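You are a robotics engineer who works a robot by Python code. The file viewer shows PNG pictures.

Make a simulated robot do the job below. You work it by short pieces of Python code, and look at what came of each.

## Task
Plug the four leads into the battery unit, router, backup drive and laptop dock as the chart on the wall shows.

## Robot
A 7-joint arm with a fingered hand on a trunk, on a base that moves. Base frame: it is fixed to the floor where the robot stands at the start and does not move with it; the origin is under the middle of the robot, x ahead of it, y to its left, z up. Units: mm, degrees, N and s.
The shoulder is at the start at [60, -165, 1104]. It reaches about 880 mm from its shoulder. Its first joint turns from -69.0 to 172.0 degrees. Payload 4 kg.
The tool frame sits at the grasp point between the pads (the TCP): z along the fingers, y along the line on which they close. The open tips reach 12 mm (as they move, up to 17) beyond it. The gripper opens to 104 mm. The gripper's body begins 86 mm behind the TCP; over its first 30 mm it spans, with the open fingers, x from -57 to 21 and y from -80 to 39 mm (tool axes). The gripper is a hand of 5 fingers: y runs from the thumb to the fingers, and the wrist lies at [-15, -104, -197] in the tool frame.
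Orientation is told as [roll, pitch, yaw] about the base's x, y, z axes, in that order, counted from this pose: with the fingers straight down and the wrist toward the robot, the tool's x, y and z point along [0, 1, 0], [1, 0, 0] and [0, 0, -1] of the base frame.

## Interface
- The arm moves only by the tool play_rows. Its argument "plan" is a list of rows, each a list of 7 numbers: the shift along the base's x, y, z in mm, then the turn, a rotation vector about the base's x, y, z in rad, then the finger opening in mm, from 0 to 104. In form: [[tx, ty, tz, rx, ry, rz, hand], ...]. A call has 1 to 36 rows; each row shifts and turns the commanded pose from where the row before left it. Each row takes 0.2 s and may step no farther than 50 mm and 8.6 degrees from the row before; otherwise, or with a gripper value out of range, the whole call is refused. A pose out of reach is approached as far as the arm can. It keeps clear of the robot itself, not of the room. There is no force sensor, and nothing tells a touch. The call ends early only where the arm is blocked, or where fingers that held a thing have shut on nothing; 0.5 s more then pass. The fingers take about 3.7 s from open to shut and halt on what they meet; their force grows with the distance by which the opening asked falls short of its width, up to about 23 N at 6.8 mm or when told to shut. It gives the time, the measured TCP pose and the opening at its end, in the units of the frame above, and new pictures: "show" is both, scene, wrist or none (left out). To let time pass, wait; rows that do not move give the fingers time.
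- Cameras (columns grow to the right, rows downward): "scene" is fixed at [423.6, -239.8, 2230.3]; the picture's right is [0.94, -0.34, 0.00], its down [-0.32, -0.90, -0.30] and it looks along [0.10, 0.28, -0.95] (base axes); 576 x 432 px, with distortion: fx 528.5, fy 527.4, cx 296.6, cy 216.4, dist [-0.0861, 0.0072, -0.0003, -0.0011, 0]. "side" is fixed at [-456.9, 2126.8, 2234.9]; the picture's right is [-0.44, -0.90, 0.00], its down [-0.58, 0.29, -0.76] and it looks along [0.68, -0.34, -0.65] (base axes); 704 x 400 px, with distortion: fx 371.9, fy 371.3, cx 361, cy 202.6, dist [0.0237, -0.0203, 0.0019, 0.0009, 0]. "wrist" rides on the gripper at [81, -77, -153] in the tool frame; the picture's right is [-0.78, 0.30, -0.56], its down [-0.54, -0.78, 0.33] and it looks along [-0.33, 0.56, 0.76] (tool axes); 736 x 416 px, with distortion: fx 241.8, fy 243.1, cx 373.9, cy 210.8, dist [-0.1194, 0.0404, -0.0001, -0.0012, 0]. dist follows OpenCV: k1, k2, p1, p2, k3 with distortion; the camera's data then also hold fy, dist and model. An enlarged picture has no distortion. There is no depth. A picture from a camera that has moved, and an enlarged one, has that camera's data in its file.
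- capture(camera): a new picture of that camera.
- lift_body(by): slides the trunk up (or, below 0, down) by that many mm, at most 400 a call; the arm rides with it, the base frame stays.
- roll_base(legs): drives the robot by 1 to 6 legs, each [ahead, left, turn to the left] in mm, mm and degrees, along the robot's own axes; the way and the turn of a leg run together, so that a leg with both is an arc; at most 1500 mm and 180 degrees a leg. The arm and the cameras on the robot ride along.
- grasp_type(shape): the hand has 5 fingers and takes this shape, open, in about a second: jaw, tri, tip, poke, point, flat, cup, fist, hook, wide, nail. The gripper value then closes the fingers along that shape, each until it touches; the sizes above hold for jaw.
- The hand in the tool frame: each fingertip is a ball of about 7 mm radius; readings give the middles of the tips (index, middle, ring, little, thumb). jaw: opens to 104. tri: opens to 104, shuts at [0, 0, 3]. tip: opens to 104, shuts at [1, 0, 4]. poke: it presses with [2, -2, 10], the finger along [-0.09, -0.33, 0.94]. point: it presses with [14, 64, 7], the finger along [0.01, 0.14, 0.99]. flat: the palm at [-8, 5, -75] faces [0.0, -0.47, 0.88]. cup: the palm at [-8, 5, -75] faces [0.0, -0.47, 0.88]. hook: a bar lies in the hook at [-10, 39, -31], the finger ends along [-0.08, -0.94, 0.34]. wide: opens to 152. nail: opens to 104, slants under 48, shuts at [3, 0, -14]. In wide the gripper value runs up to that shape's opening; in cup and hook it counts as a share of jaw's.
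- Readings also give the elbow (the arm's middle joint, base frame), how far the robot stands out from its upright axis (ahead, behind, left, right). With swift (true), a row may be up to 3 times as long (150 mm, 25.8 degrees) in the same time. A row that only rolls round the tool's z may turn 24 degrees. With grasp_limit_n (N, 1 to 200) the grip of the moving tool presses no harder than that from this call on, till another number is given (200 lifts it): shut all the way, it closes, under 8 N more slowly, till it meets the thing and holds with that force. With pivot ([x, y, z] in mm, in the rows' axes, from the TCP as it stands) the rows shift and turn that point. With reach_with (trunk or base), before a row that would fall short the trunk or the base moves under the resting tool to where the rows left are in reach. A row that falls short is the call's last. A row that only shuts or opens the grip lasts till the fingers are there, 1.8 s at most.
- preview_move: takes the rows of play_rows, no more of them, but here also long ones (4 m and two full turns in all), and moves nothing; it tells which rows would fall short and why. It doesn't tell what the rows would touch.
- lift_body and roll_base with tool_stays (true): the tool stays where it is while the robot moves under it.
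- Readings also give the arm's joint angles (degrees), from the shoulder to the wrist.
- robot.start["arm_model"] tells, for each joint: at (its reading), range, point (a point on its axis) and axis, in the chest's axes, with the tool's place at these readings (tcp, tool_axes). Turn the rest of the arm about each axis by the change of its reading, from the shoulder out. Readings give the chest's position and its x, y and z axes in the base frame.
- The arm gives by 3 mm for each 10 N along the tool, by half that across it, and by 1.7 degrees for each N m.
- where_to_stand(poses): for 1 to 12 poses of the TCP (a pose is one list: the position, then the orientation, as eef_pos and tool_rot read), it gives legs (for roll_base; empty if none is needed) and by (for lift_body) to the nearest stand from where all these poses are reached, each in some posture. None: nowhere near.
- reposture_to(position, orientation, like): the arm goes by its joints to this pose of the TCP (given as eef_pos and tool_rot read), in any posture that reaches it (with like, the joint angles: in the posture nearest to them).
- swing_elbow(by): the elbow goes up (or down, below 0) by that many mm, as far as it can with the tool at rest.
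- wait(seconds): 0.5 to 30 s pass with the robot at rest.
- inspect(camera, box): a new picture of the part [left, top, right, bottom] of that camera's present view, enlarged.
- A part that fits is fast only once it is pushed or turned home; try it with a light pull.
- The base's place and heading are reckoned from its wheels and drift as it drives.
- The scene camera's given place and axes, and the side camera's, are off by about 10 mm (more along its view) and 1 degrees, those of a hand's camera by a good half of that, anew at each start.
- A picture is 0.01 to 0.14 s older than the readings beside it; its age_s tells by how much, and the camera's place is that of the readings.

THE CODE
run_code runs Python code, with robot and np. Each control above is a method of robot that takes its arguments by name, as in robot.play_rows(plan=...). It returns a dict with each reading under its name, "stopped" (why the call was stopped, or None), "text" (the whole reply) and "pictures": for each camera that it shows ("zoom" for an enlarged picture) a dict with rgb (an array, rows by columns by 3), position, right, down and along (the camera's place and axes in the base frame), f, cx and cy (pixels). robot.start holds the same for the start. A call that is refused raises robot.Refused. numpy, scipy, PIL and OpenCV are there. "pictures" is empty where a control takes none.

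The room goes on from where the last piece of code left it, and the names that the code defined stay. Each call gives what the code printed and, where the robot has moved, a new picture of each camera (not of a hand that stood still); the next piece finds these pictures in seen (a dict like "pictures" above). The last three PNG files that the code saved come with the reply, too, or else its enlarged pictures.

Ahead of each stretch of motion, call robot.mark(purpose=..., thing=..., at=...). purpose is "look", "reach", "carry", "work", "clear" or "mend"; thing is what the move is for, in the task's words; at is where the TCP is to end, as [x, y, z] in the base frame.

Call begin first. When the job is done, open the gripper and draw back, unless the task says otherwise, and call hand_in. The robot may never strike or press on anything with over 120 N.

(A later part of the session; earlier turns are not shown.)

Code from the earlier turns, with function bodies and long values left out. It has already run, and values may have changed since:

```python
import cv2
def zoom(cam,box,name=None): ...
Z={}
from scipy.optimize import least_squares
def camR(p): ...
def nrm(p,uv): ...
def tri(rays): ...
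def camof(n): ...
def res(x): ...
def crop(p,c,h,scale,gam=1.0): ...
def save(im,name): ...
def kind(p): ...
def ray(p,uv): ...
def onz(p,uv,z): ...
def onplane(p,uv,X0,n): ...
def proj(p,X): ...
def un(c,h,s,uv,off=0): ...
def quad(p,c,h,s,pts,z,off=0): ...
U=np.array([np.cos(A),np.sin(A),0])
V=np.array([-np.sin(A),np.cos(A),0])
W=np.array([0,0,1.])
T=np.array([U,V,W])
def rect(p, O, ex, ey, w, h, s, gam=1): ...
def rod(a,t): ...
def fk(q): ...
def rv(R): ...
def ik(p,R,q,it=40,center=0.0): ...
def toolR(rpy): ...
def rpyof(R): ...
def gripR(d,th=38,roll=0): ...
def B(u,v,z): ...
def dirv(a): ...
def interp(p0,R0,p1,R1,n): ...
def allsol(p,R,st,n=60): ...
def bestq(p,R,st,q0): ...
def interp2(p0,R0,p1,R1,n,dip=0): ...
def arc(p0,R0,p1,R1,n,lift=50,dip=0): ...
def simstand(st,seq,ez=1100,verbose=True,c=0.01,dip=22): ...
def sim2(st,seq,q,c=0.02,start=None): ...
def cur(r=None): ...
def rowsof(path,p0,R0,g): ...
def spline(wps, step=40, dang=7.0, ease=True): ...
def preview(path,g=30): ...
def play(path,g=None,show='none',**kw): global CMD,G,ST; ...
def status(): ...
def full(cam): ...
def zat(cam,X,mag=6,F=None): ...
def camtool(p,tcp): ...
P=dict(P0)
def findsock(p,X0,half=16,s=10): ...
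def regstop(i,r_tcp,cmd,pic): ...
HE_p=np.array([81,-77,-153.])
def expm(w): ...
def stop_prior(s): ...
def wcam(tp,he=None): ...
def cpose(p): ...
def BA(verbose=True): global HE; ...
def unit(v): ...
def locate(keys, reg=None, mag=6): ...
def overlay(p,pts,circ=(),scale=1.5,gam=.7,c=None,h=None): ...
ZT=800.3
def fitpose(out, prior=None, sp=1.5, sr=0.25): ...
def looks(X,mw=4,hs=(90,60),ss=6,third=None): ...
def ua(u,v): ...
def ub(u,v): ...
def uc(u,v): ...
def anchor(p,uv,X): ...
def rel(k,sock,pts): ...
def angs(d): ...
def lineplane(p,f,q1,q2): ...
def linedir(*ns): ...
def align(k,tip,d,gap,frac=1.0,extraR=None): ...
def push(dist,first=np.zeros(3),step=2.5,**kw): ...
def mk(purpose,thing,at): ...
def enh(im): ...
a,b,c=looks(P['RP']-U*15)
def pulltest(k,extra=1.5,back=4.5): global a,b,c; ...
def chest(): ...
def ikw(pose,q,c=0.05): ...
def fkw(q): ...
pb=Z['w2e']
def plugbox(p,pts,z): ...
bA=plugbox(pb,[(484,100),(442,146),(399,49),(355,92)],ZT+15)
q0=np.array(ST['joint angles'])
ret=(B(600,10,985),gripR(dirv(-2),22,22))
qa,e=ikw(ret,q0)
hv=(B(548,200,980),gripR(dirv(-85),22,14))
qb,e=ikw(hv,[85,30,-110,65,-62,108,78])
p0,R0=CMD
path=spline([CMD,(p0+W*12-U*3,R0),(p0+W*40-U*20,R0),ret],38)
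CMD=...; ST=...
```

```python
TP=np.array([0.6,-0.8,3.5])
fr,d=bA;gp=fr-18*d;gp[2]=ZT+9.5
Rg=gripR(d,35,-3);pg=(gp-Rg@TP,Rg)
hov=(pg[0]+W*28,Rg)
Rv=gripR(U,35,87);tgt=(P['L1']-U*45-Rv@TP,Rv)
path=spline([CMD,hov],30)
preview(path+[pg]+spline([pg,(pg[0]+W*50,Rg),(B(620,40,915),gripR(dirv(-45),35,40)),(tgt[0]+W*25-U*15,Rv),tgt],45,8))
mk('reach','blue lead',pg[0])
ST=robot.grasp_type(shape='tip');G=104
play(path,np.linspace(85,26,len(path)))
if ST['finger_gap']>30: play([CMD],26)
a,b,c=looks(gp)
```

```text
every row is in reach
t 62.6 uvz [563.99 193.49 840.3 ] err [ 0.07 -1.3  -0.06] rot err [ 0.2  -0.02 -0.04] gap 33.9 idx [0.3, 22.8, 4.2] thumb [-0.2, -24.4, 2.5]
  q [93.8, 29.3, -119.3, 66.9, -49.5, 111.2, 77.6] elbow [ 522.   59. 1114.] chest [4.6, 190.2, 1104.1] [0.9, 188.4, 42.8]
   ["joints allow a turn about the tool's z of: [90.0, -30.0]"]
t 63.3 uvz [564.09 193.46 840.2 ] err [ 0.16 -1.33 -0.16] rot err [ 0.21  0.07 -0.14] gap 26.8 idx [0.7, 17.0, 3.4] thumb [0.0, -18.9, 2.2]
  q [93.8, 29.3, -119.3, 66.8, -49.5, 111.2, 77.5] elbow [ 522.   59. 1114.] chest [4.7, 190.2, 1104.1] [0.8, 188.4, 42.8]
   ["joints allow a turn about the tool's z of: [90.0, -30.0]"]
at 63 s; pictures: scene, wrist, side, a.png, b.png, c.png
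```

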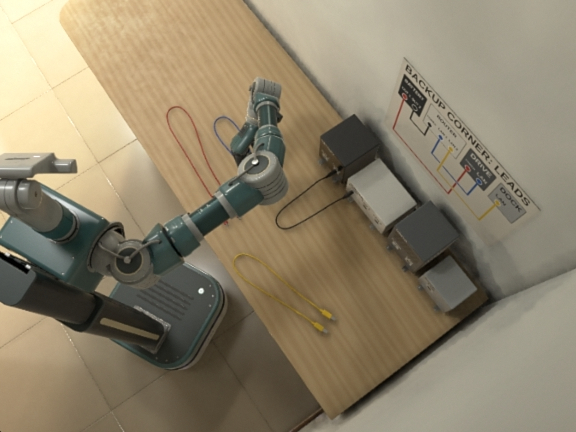

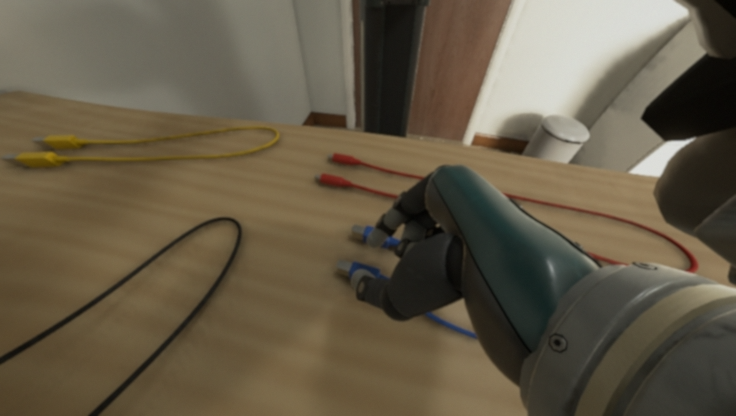

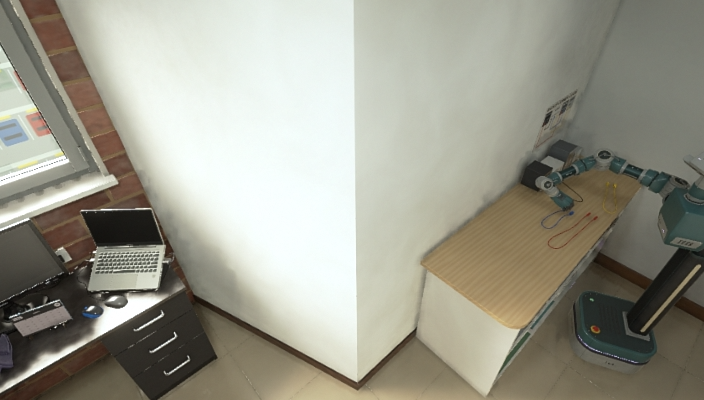

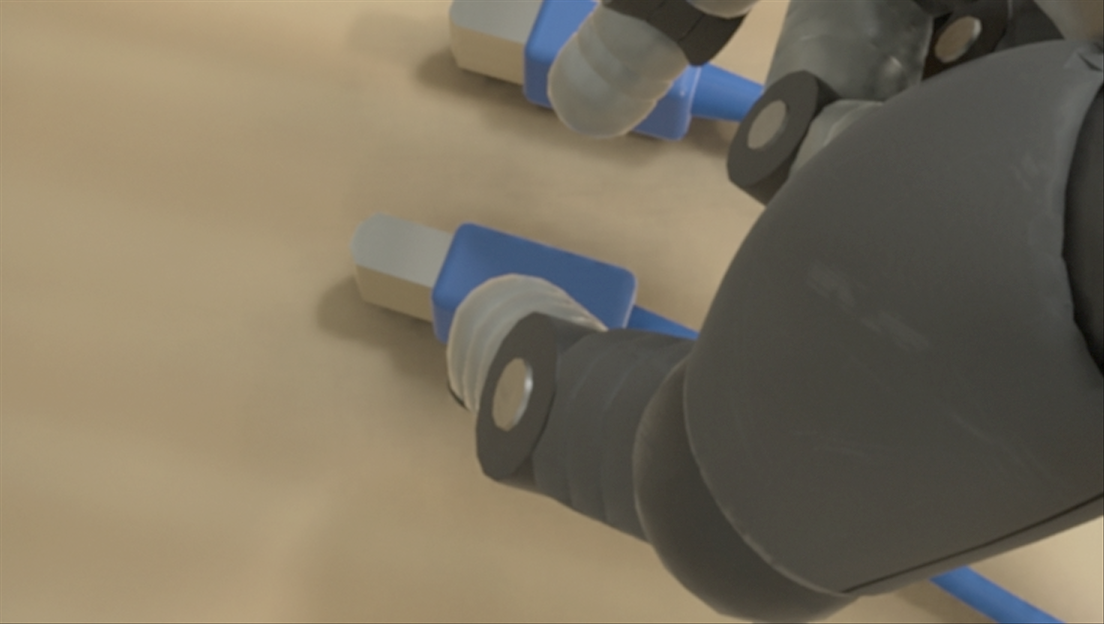

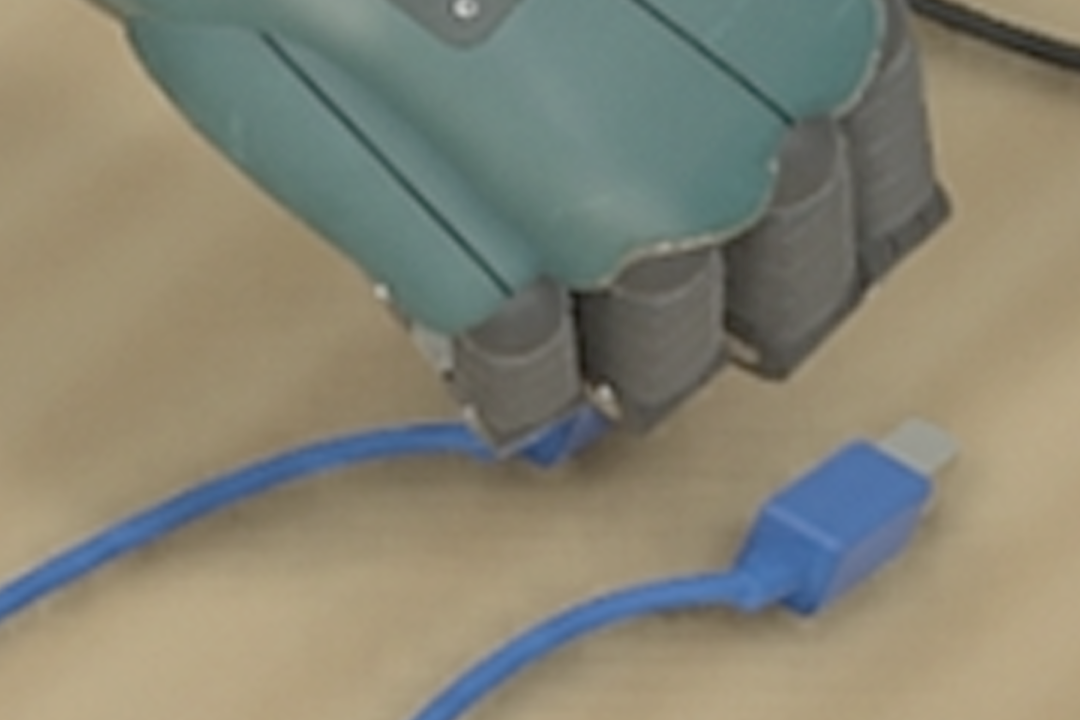

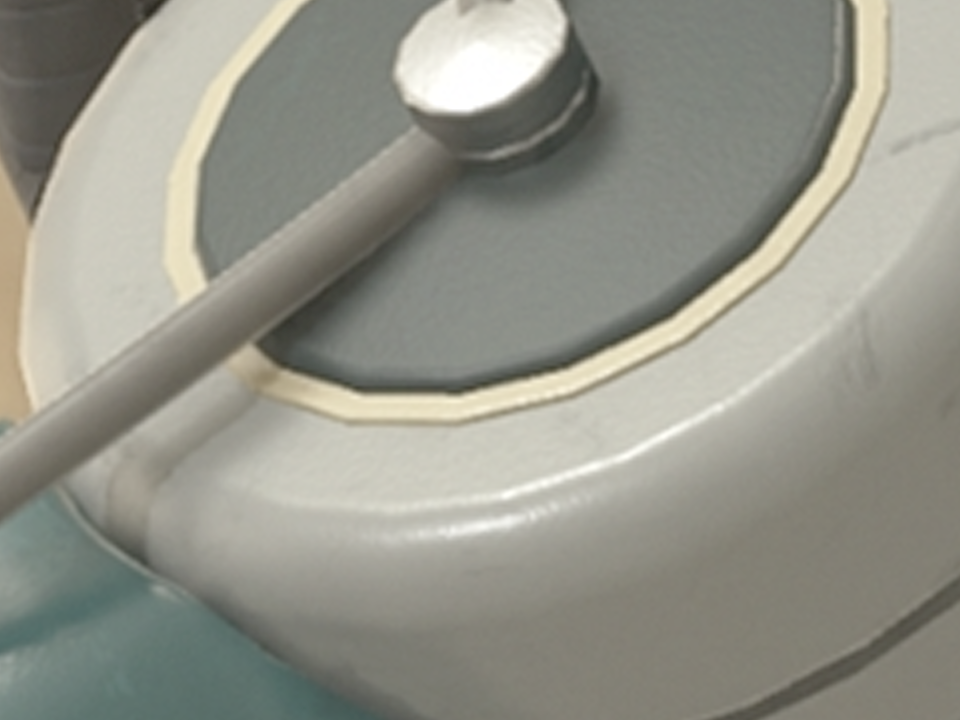

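```python
f1=onz(a,ua(453,233),ZT+13.4);f2=onz(a,ua(433,288),ZT+13.4);print(T@f1,T@f2,T@((f1+f2)/2-fr),angs(onz(a,ua(385,213),ZT+13.4)-f1),angs(onz(a,ua(468,222),ZT+15)-onz(a,ua(632,270),ZT+15)))
dl=((f1+f2)/2-fr)*[1,1,0]
assert np.linalg.norm(dl)<5
pg=(pg[0]+dl,Rg)
play([(pg[0]+W*z,Rg) for z in (20,10,4,0)],26)
a0=zat('wrist',gp,4)
play([CMD,CMD,CMD],0,grasp_limit_n=200)
a,b,c=looks(gp);save(crop(a0,(368,208),(368,208),1.5,.7),'c.png')
```

```text
[558.37 176.64 813.7 ] [566.64 175.84 813.7 ] [ 0.45  1.87 -1.6 ] [-96.88   0.  ] [-96.89   0.  ]
t 64.5 uvz [563.79 197.   812.9 ] err [-0.58  0.33  0.54] rot err [ 0.1  -0.01 -0.13] gap 23.0 idx [0.4, 20.1, 4.0] thumb [1.0, -20.0, 3.3]
  q [90.7, 27.6, -119.5, 63.8, -50.9, 109.6, 75.9] elbow [ 523.   73. 1098.] chest [4.3, 190.3, 1104.2] [0.9, 188.4, 42.8]
   ["joints allow a turn about the tool's z of: [90.0, -40.0]"]
t 66.3 uvz [563.28 197.05 812.4 ] err [-1.09  0.38  0.04] rot err [ 0.1  -0.01 -0.13] gap 11.3 idx [1.2, 10.6, 4.3] thumb [1.5, -11.5, 2.5]
  q [90.6, 27.7, -119.5, 63.8, -50.9, 109.5, 75.8] elbow [ 521.   68. 1096.] chest [4.6, 190.2, 1104.1] [0.8, 188.4, 42.8]
   ["joints allow a turn about the tool's z of: [90.0, -40.0]"]
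at 66 s; pictures: scene, wrist, side, a.png, b.png, c.png
```

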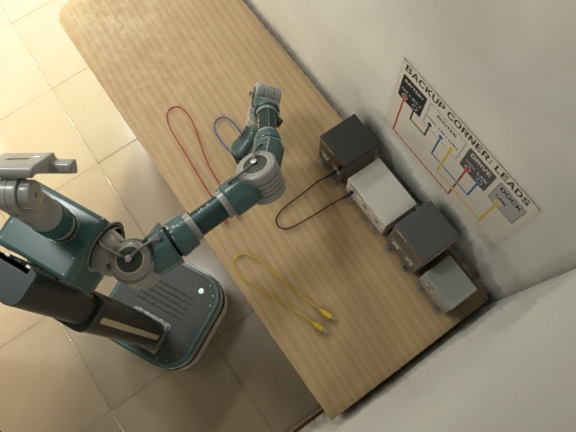

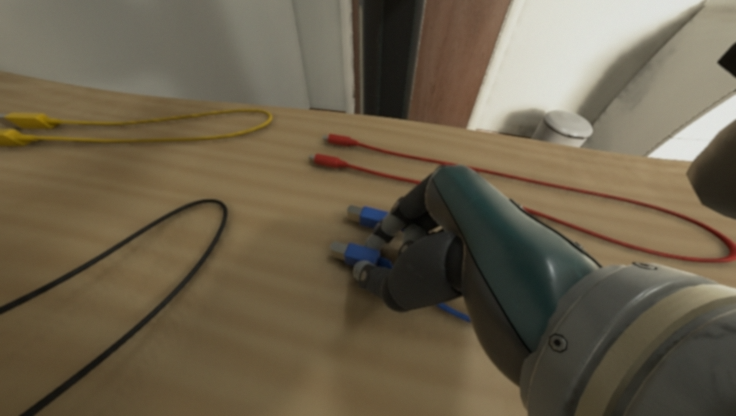

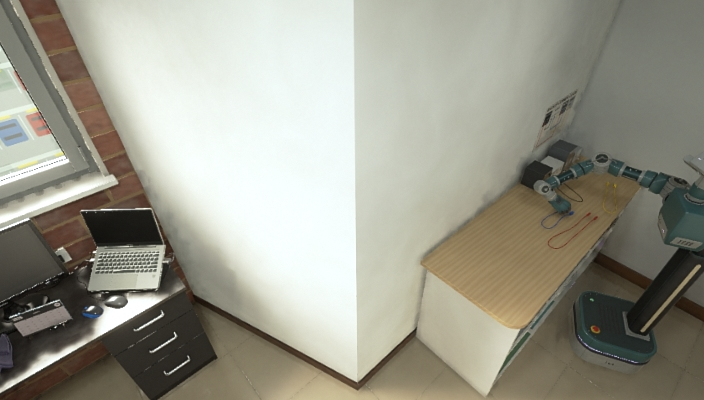

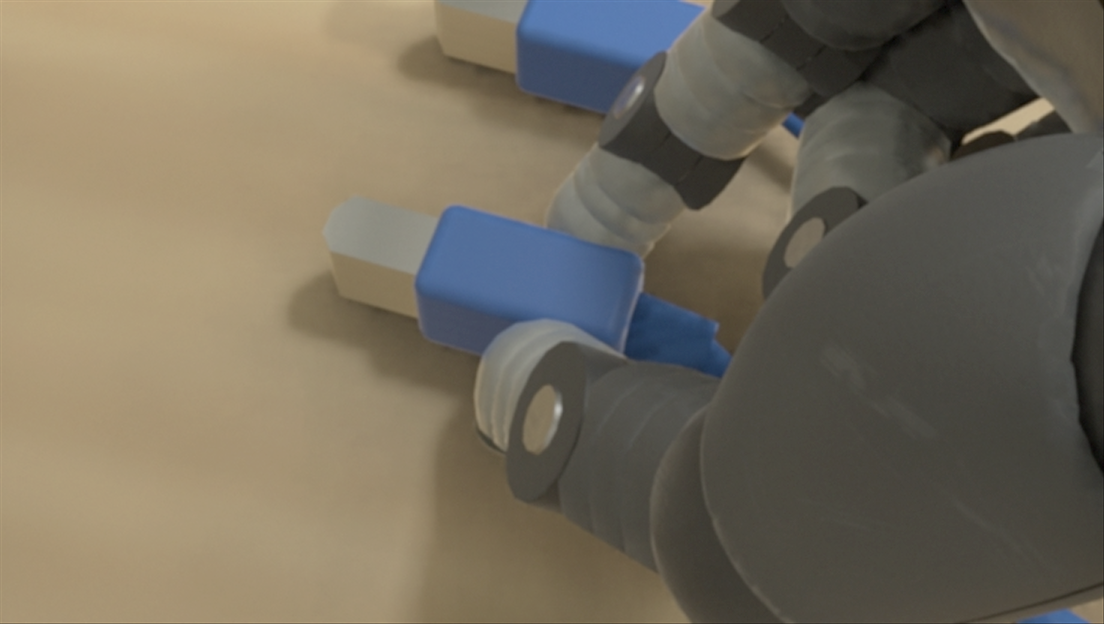

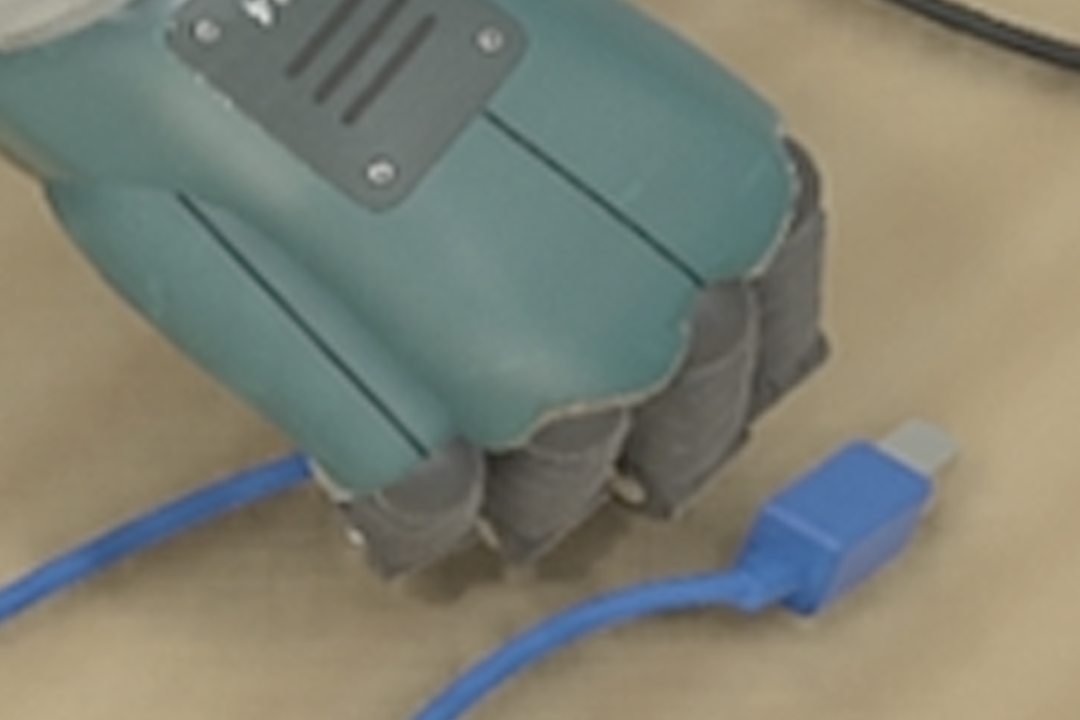

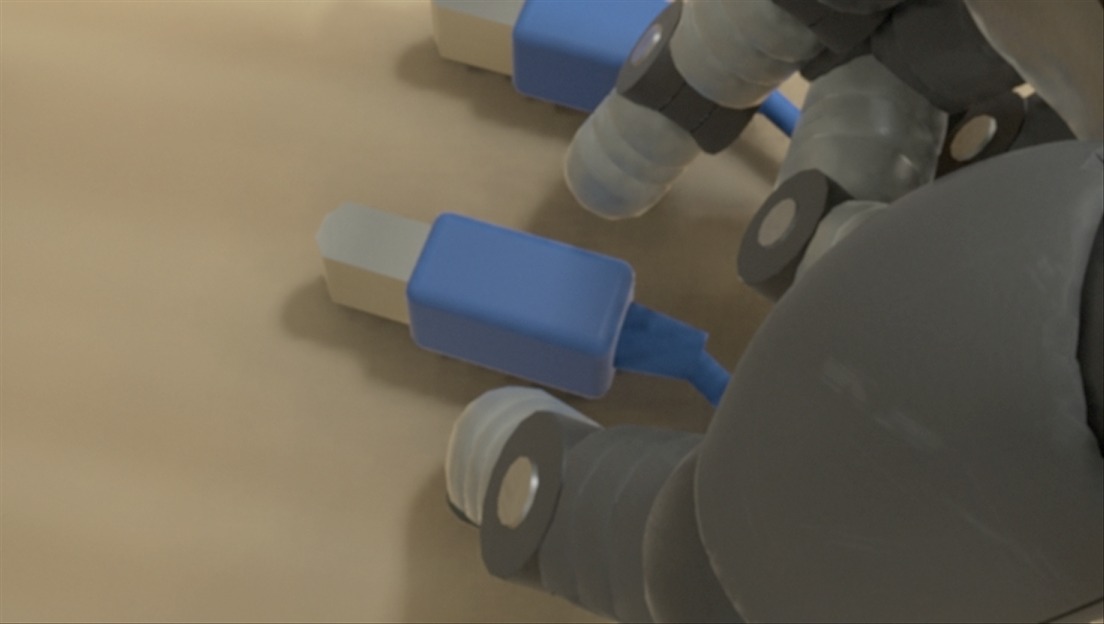

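```python
f1=onz(a,ua(440,220),ZT+13.4);f2=onz(a,ua(416,276),ZT+13.4);fr2=(f1+f2)/2;fr2[2]=ZT+7.5
FRt=CMD[1].T@(fr2-CMD[0]);print(FRt)
aref=a;aref['pose']=cpose(a);aref['cmd']=CMD
Rv=gripR(U,35,87);tgt=(P['L1']-U*28+W*10-Rv@FRt,Rv)
p0,R0=CMD
lift=[(p0+W*z,R0) for z in (5,15)]
path=lift+spline([lift[-1],(p0+W*55-V*25,gripR(dirv(-90),35,2)),(B(620,45,910),gripR(dirv(-48),35,38)),(B(690,-75,900),gripR(dirv(-6),35,82)),tgt],30,6.5)
preview(path,0)
mk('carry','blue lead',tgt[0])
play(path,0)
a,b,c=looks(P['L1']-U*22+W*5)
```

```text
[14.75  0.06 15.91]
every row is in reach
t 71.8 uvz [699.46 -82.27 857.  ] err [-0.57  1.26  2.18] rot err [ 0.1  -0.08  0.  ] gap 11.3 idx [1.0, 10.9, 3.1] thumb [2.6, -12.1, 2.7]
  q [135.6, 113.4, -138.1, 88.5, -63.7, 52.3, -63.4] elbow [ 254. -258. 1006.] chest [3.6, 186.2, 1104.0] [0.9, 188.4, 42.8]
   ["joints allow a turn about the tool's z of: [90.0, -70.0]"]
at 72 s; pictures: scene, wrist, side, a.png, b.png, c.png
```

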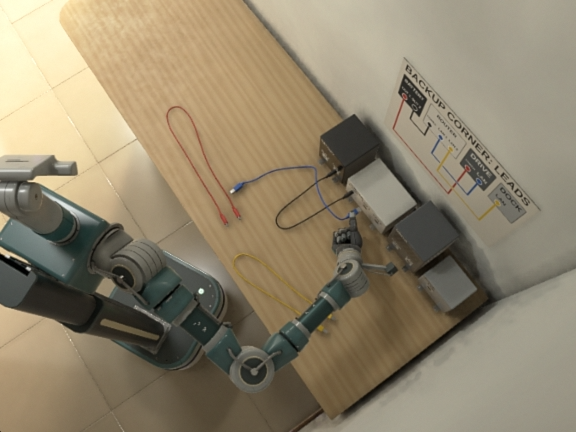

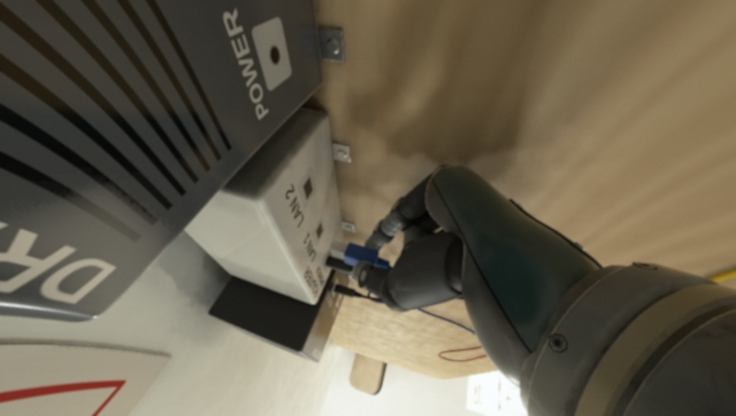

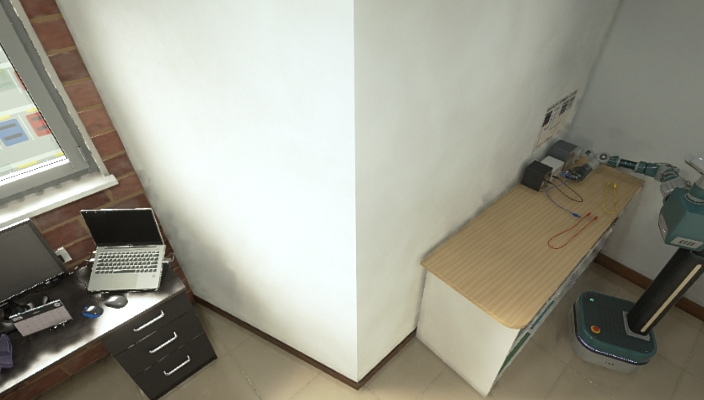

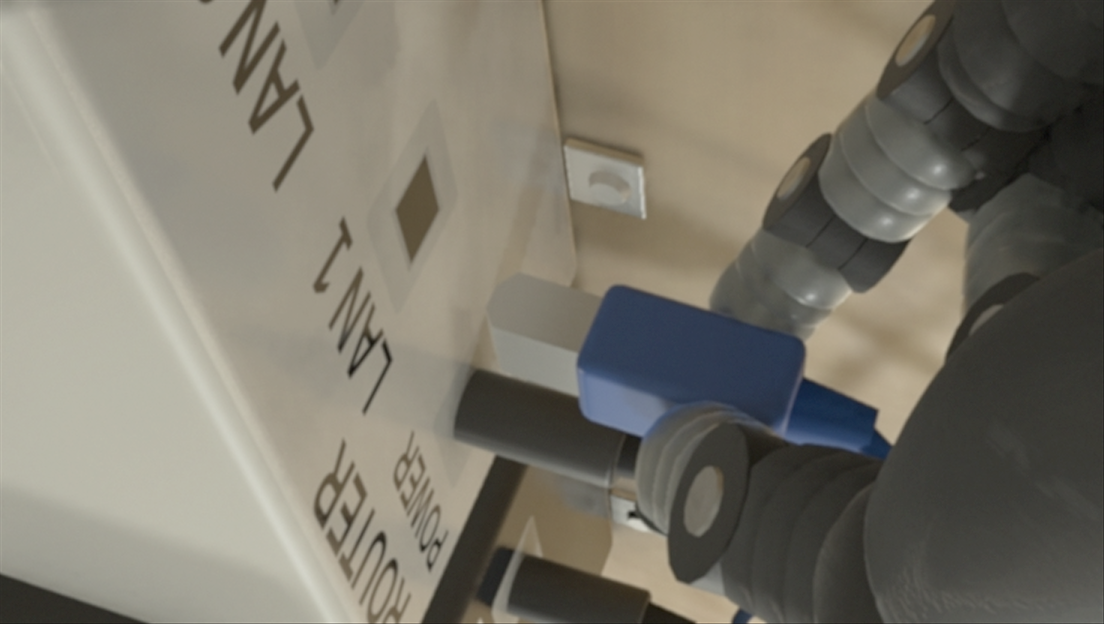

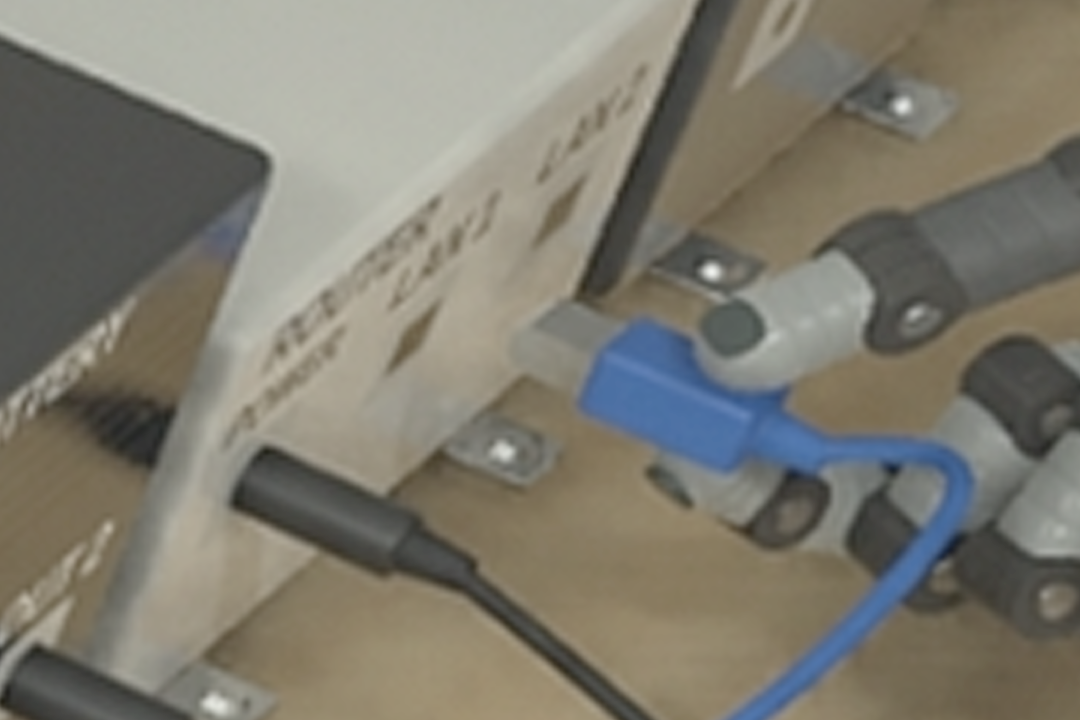

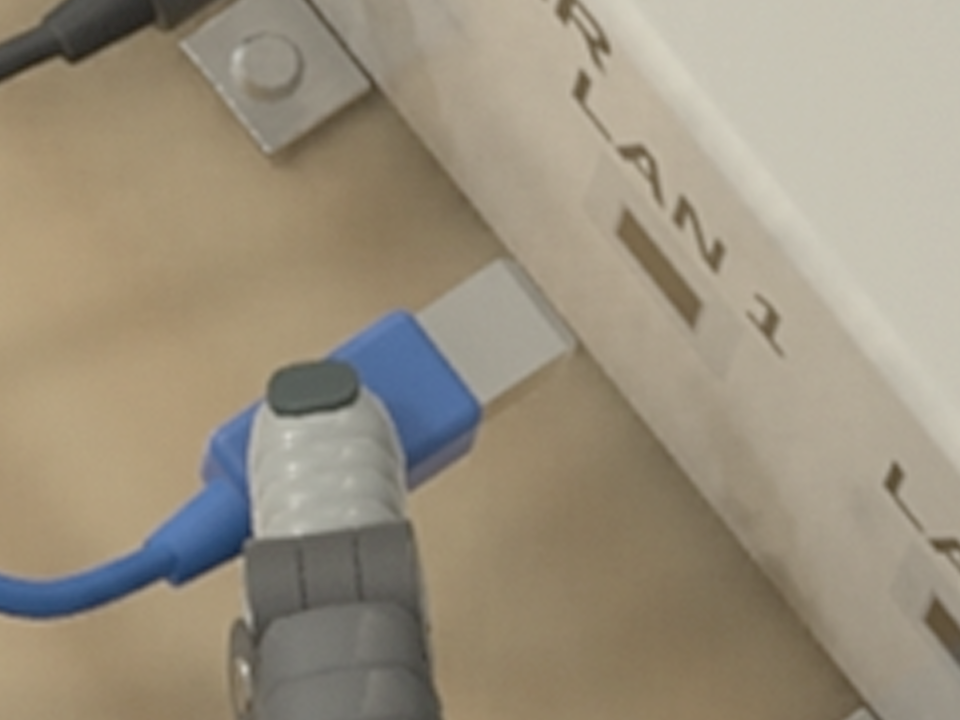

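```python
LP=dict(cTL=(11,5.85,4.1),cTR=(11,-5.85,4.1),cBR=(11,-5.85,-4.1),cBL=(11,5.85,-4.1),jTL=(0,5.85,4.1),jTR=(0,-5.85,4.1),jBR=(0,-5.85,-4.1),jBL=(0,5.85,-4.1),end=(-35,0,0))
def lanedges():
    E=[]
    for (x0,x1,y,z) in [(-25,0,7.5,6.1),(0,11,5.85,4.1)]:
        cs=[(y,z),(-y,z),(-y,-z),(y,-z)]
        for i in range(4):
            E+=[((x0,*cs[i]),(x1,*cs[i])),((x0,*cs[i]),(x0,*cs[i-1])),((x1,*cs[i]),(x1,*cs[i-1]))]
    return np.array(E,float)
def fitlan(k,sock,pts,X0=None,R0=None):
    pics=dict(a=(a,ua,.12),b=(b,ub,.6),c=(c,uc,.25))
    for n,uv in sock.items(): print('anchor',n,T@anchor(pics[n][0],pics[n][1](*uv),P[k]))
    X0=P[k]-U*20 if X0 is None else X0;R0=T.T if R0 is None else R0
    rs=[(np.array(LP[nm],float),ray(pics[n][0],pics[n][1](*uv)),pics[n][2]*(2.5 if nm[0] in 'je' else 1)) for n,o in pts.items() for nm,uv in o.items()]
    def f(x):
        R=expm(x[3:])@R0;return np.concatenate([np.cross(X0+x[:3]+R@q-o,dd)/s for q,(o,dd),s in rs])
    s=least_squares(f,np.zeros(6),x_scale='jac');X=X0+s.x[:3];R=expm(s.x[3:])@R0
    print('cost %.1f'%s.cost,'front',T@X,'rot(uvw)',T@np.degrees(rv(R@R0.T)))
    if k: print('tip rel',T@(X+R[:,0]*13.4-P[k]))
    ims=[]
    for n in 'acb':
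        p=pics[n][0];cc=proj(p,X-R[:,0]*8)[0];o,Rc=cpose(p);h=30*p['f']/((X-o)@Rc[:,2]);sc=220/h
        im=cv2.resize(crop(p,cc,h,sc,.7),(440,440)).copy()
        for e in lanedges():
            uv=(proj(p,X+e@R.T)-(cc-h))*sc;cv2.line(im,tuple(int(round(t*16)) for t in uv[0]),tuple(int(round(t*16)) for t in uv[1]),(255,0,0),1,cv2.LINE_AA,4)
        ims.append(im)
    save(np.hstack(ims),'a.png');return X,R
X,R=fitlan('L1',dict(a=(418.5,208),c=(659.5,268),b=(414,337)),dict(a=dict(cBR=(520,272),jBR=(603,298),cTR=(494,327),jTR=(579,353),cTL=(504,373)),c=dict(cTL=(500,260),cTR=(563,353),jTL=(416,315),jTR=(480,406),end=(161,564)),b=dict(end=(823,455))))
p=zoom('side',[540,140,640,196],'b.png');p=zoom('scene',[215,140,375,260],'c.png')
```

```text
anchor a [-1.1   1.57  1.96]
anchor c [-0.01  0.13  0.02]
anchor b [ 0.31  0.24 -0.27]
cost 4.2 front [720.54 -77.27 855.78] rot(uvw) [ 0.06 -0.26 -1.14]
tip rel [-15.3    1.43  11.32]
at 72 s; pictures: a.png, b.png, c.png
```

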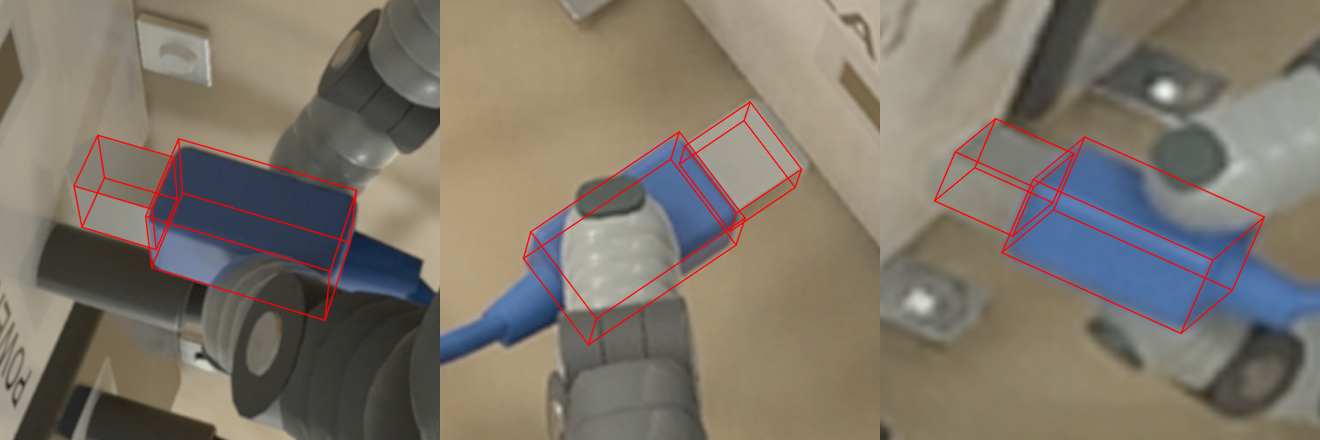

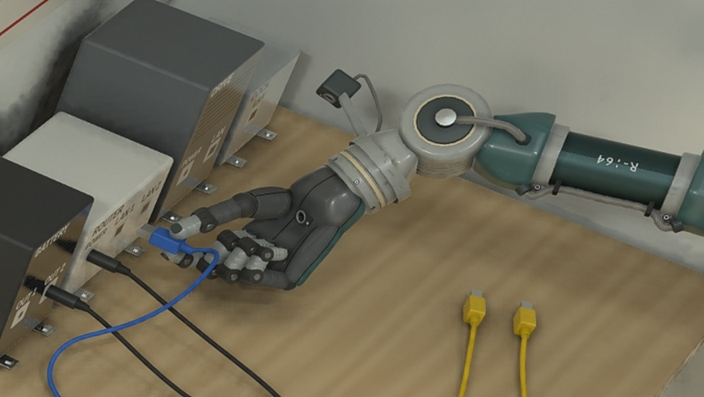

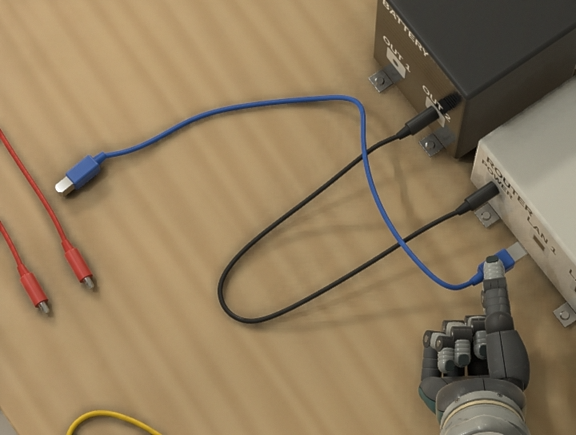

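```python
def alignlan(k,X,R,gap,frac=1.,R0=None):
    R0=T.T if R0 is None else R0
    dR=expm(rv(R0@R.T)*frac);tip=X+R[:,0]*13.4
    return (P[k]-U*gap+dR@(CMD[0]-tip),dR@CMD[1])
tg=alignlan('L1',X,R,2.5)
play(interp(*CMD,*tg,4),0)
a,b,c=looks(P['L1']-U*12)
```

```text
t 72.9 uvz [712.66 -85.6  843.1 ] err [-0.3   0.03 -0.56] rot err [-0.33  0.08 -0.15] gap 11.3 idx [1.0, 10.9, 3.1] thumb [2.6, -12.1, 2.7]
  q [139.6, 110.5, -144.4, 83.3, -59.9, 52.2, -67.9] elbow [ 272. -252. 1012.] chest [3.8, 186.4, 1104.0] [0.9, 188.4, 42.8]
   ["joints allow a turn about the tool's z of: [80.0, -80.0]"]
at 73 s; pictures: scene, wrist, side, a.png, b.png, c.png
```

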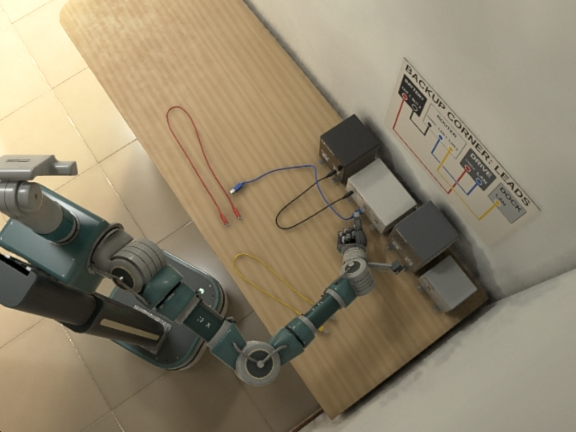

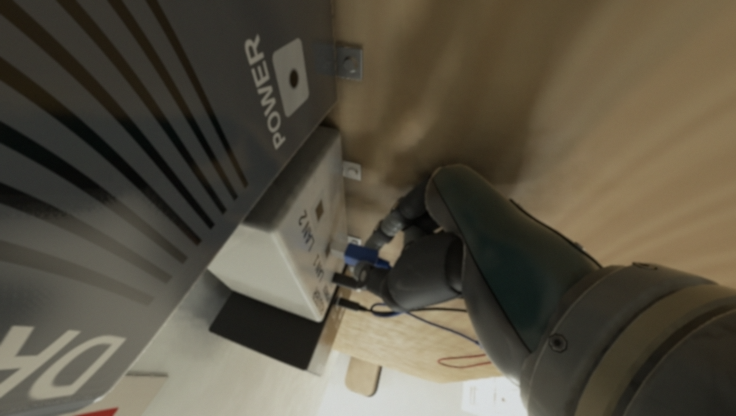

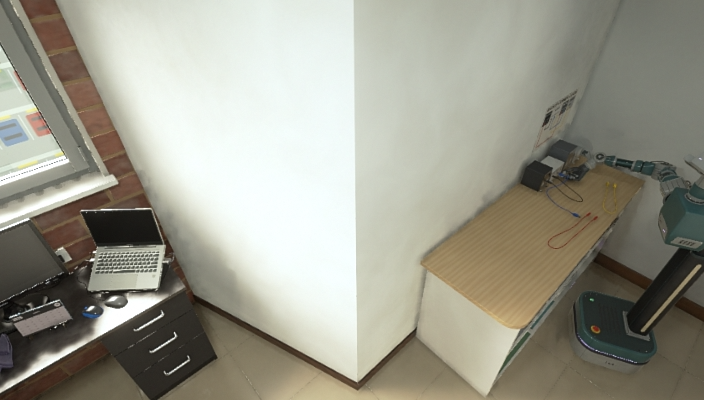

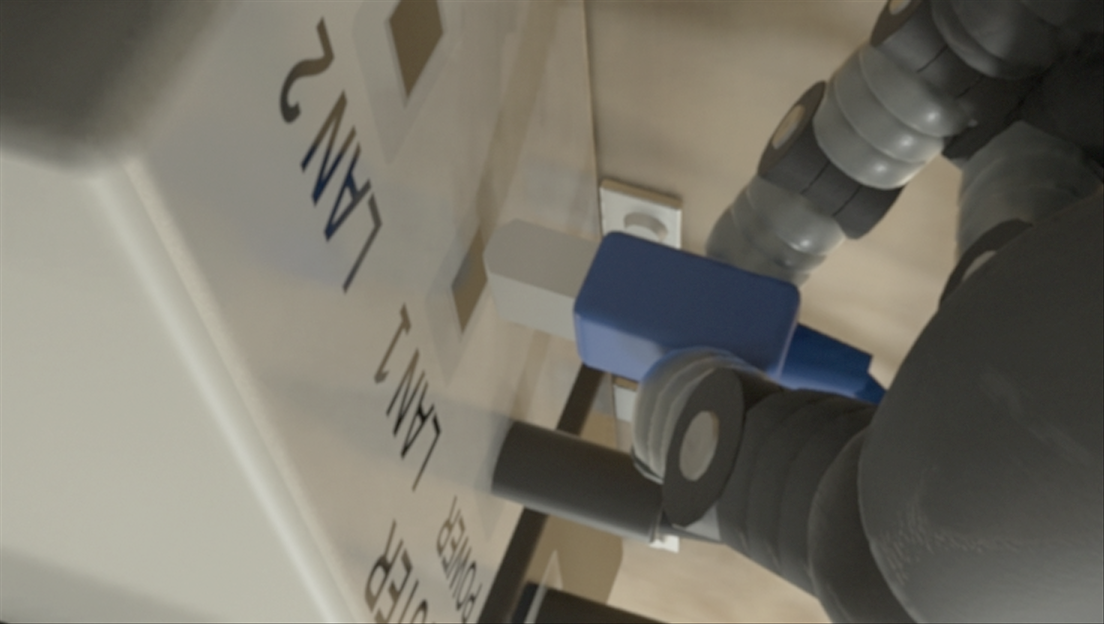

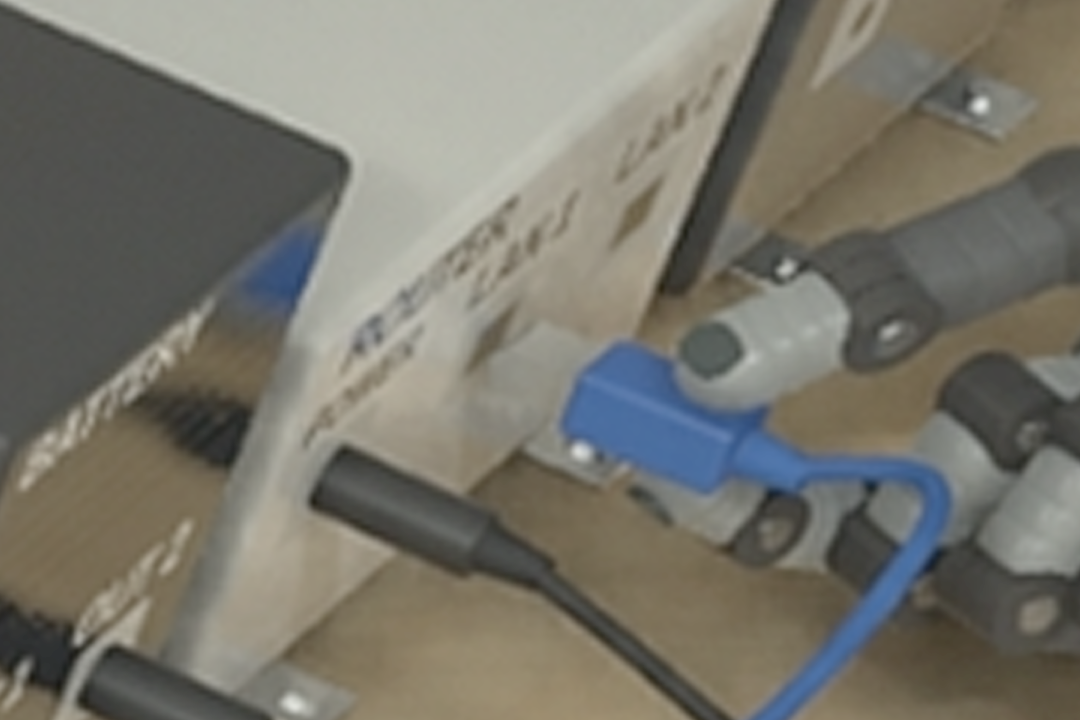

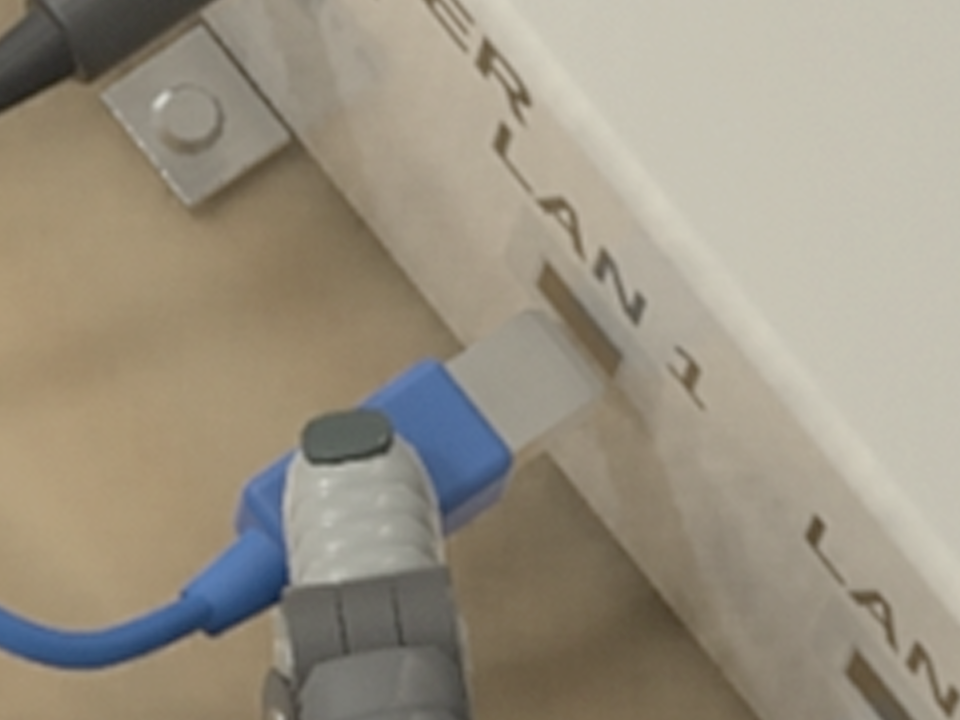

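```python
PA=dict(cBR=(520,272),jBR=(603,298),cTR=(494,327),jTR=(579,353),cTL=(504,373))
def sh(d,x,y): return {k:(u+x,v+y) for k,(u,v) in d.items()}
X,R=fitlan('L1',dict(a=(471,280),c=(580,320),b=(493,338)),dict(a=sh(PA,-4.5,-52.5),c=dict(cTL=(531,308),cTR=(592,402),jTL=(446,363),jTR=(510,455),end=(196,614)),b=dict(end=(805,473))))
```

```text
anchor a [-0.56  0.05 -0.26]
anchor c [-0.12 -0.   -0.03]
anchor b [0.59 0.15 0.01]
cost 8.3 front [733.77 -81.2  842.9 ] rot(uvw) [ 0.22 -0.39 -0.49]
tip rel [-2.07 -2.34 -1.53]
at 73 s; pictures: a.png
```

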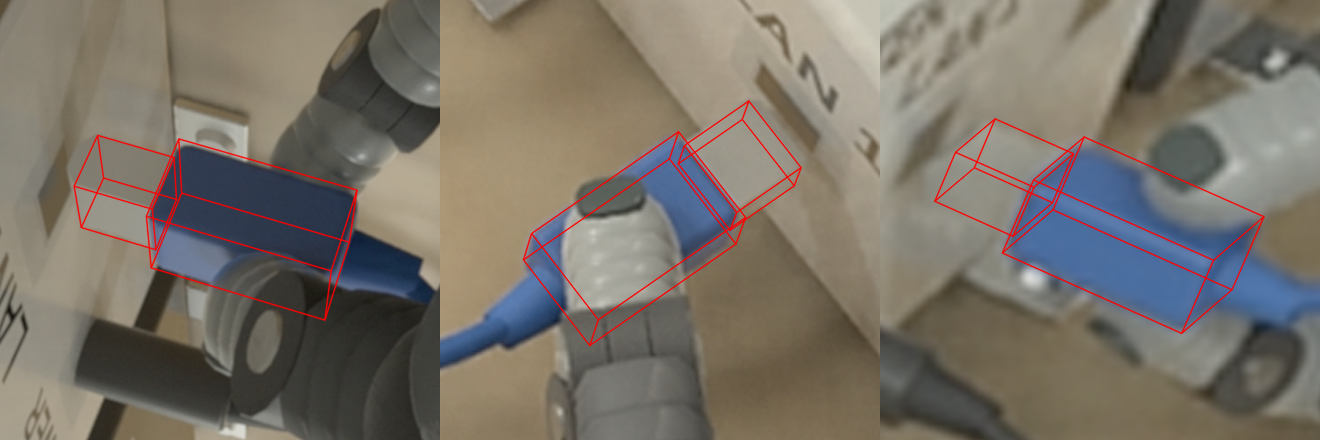

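```python
play([alignlan('L1',X,R,1.5,0)],0)
a,b,c=looks(P['L1']-U*12)
```

```text
t 73.6 uvz [712.66 -83.51 844.6 ] err [-0.87 -0.22 -0.59] rot err [-0.13  0.03 -0.15] gap 11.3 idx [1.0, 10.9, 3.1] thumb [2.6, -12.1, 2.7]
  q [139.5, 110.3, -144.4, 83.7, -60.0, 51.9, -67.5] elbow [ 274. -255. 1013.] chest [3.8, 186.3, 1104.0] [0.9, 188.4, 42.8]
   ["joints allow a turn about the tool's z of: [80.0, -80.0]"]
at 74 s; pictures: scene, wrist, side, a.png, b.png, c.png
```

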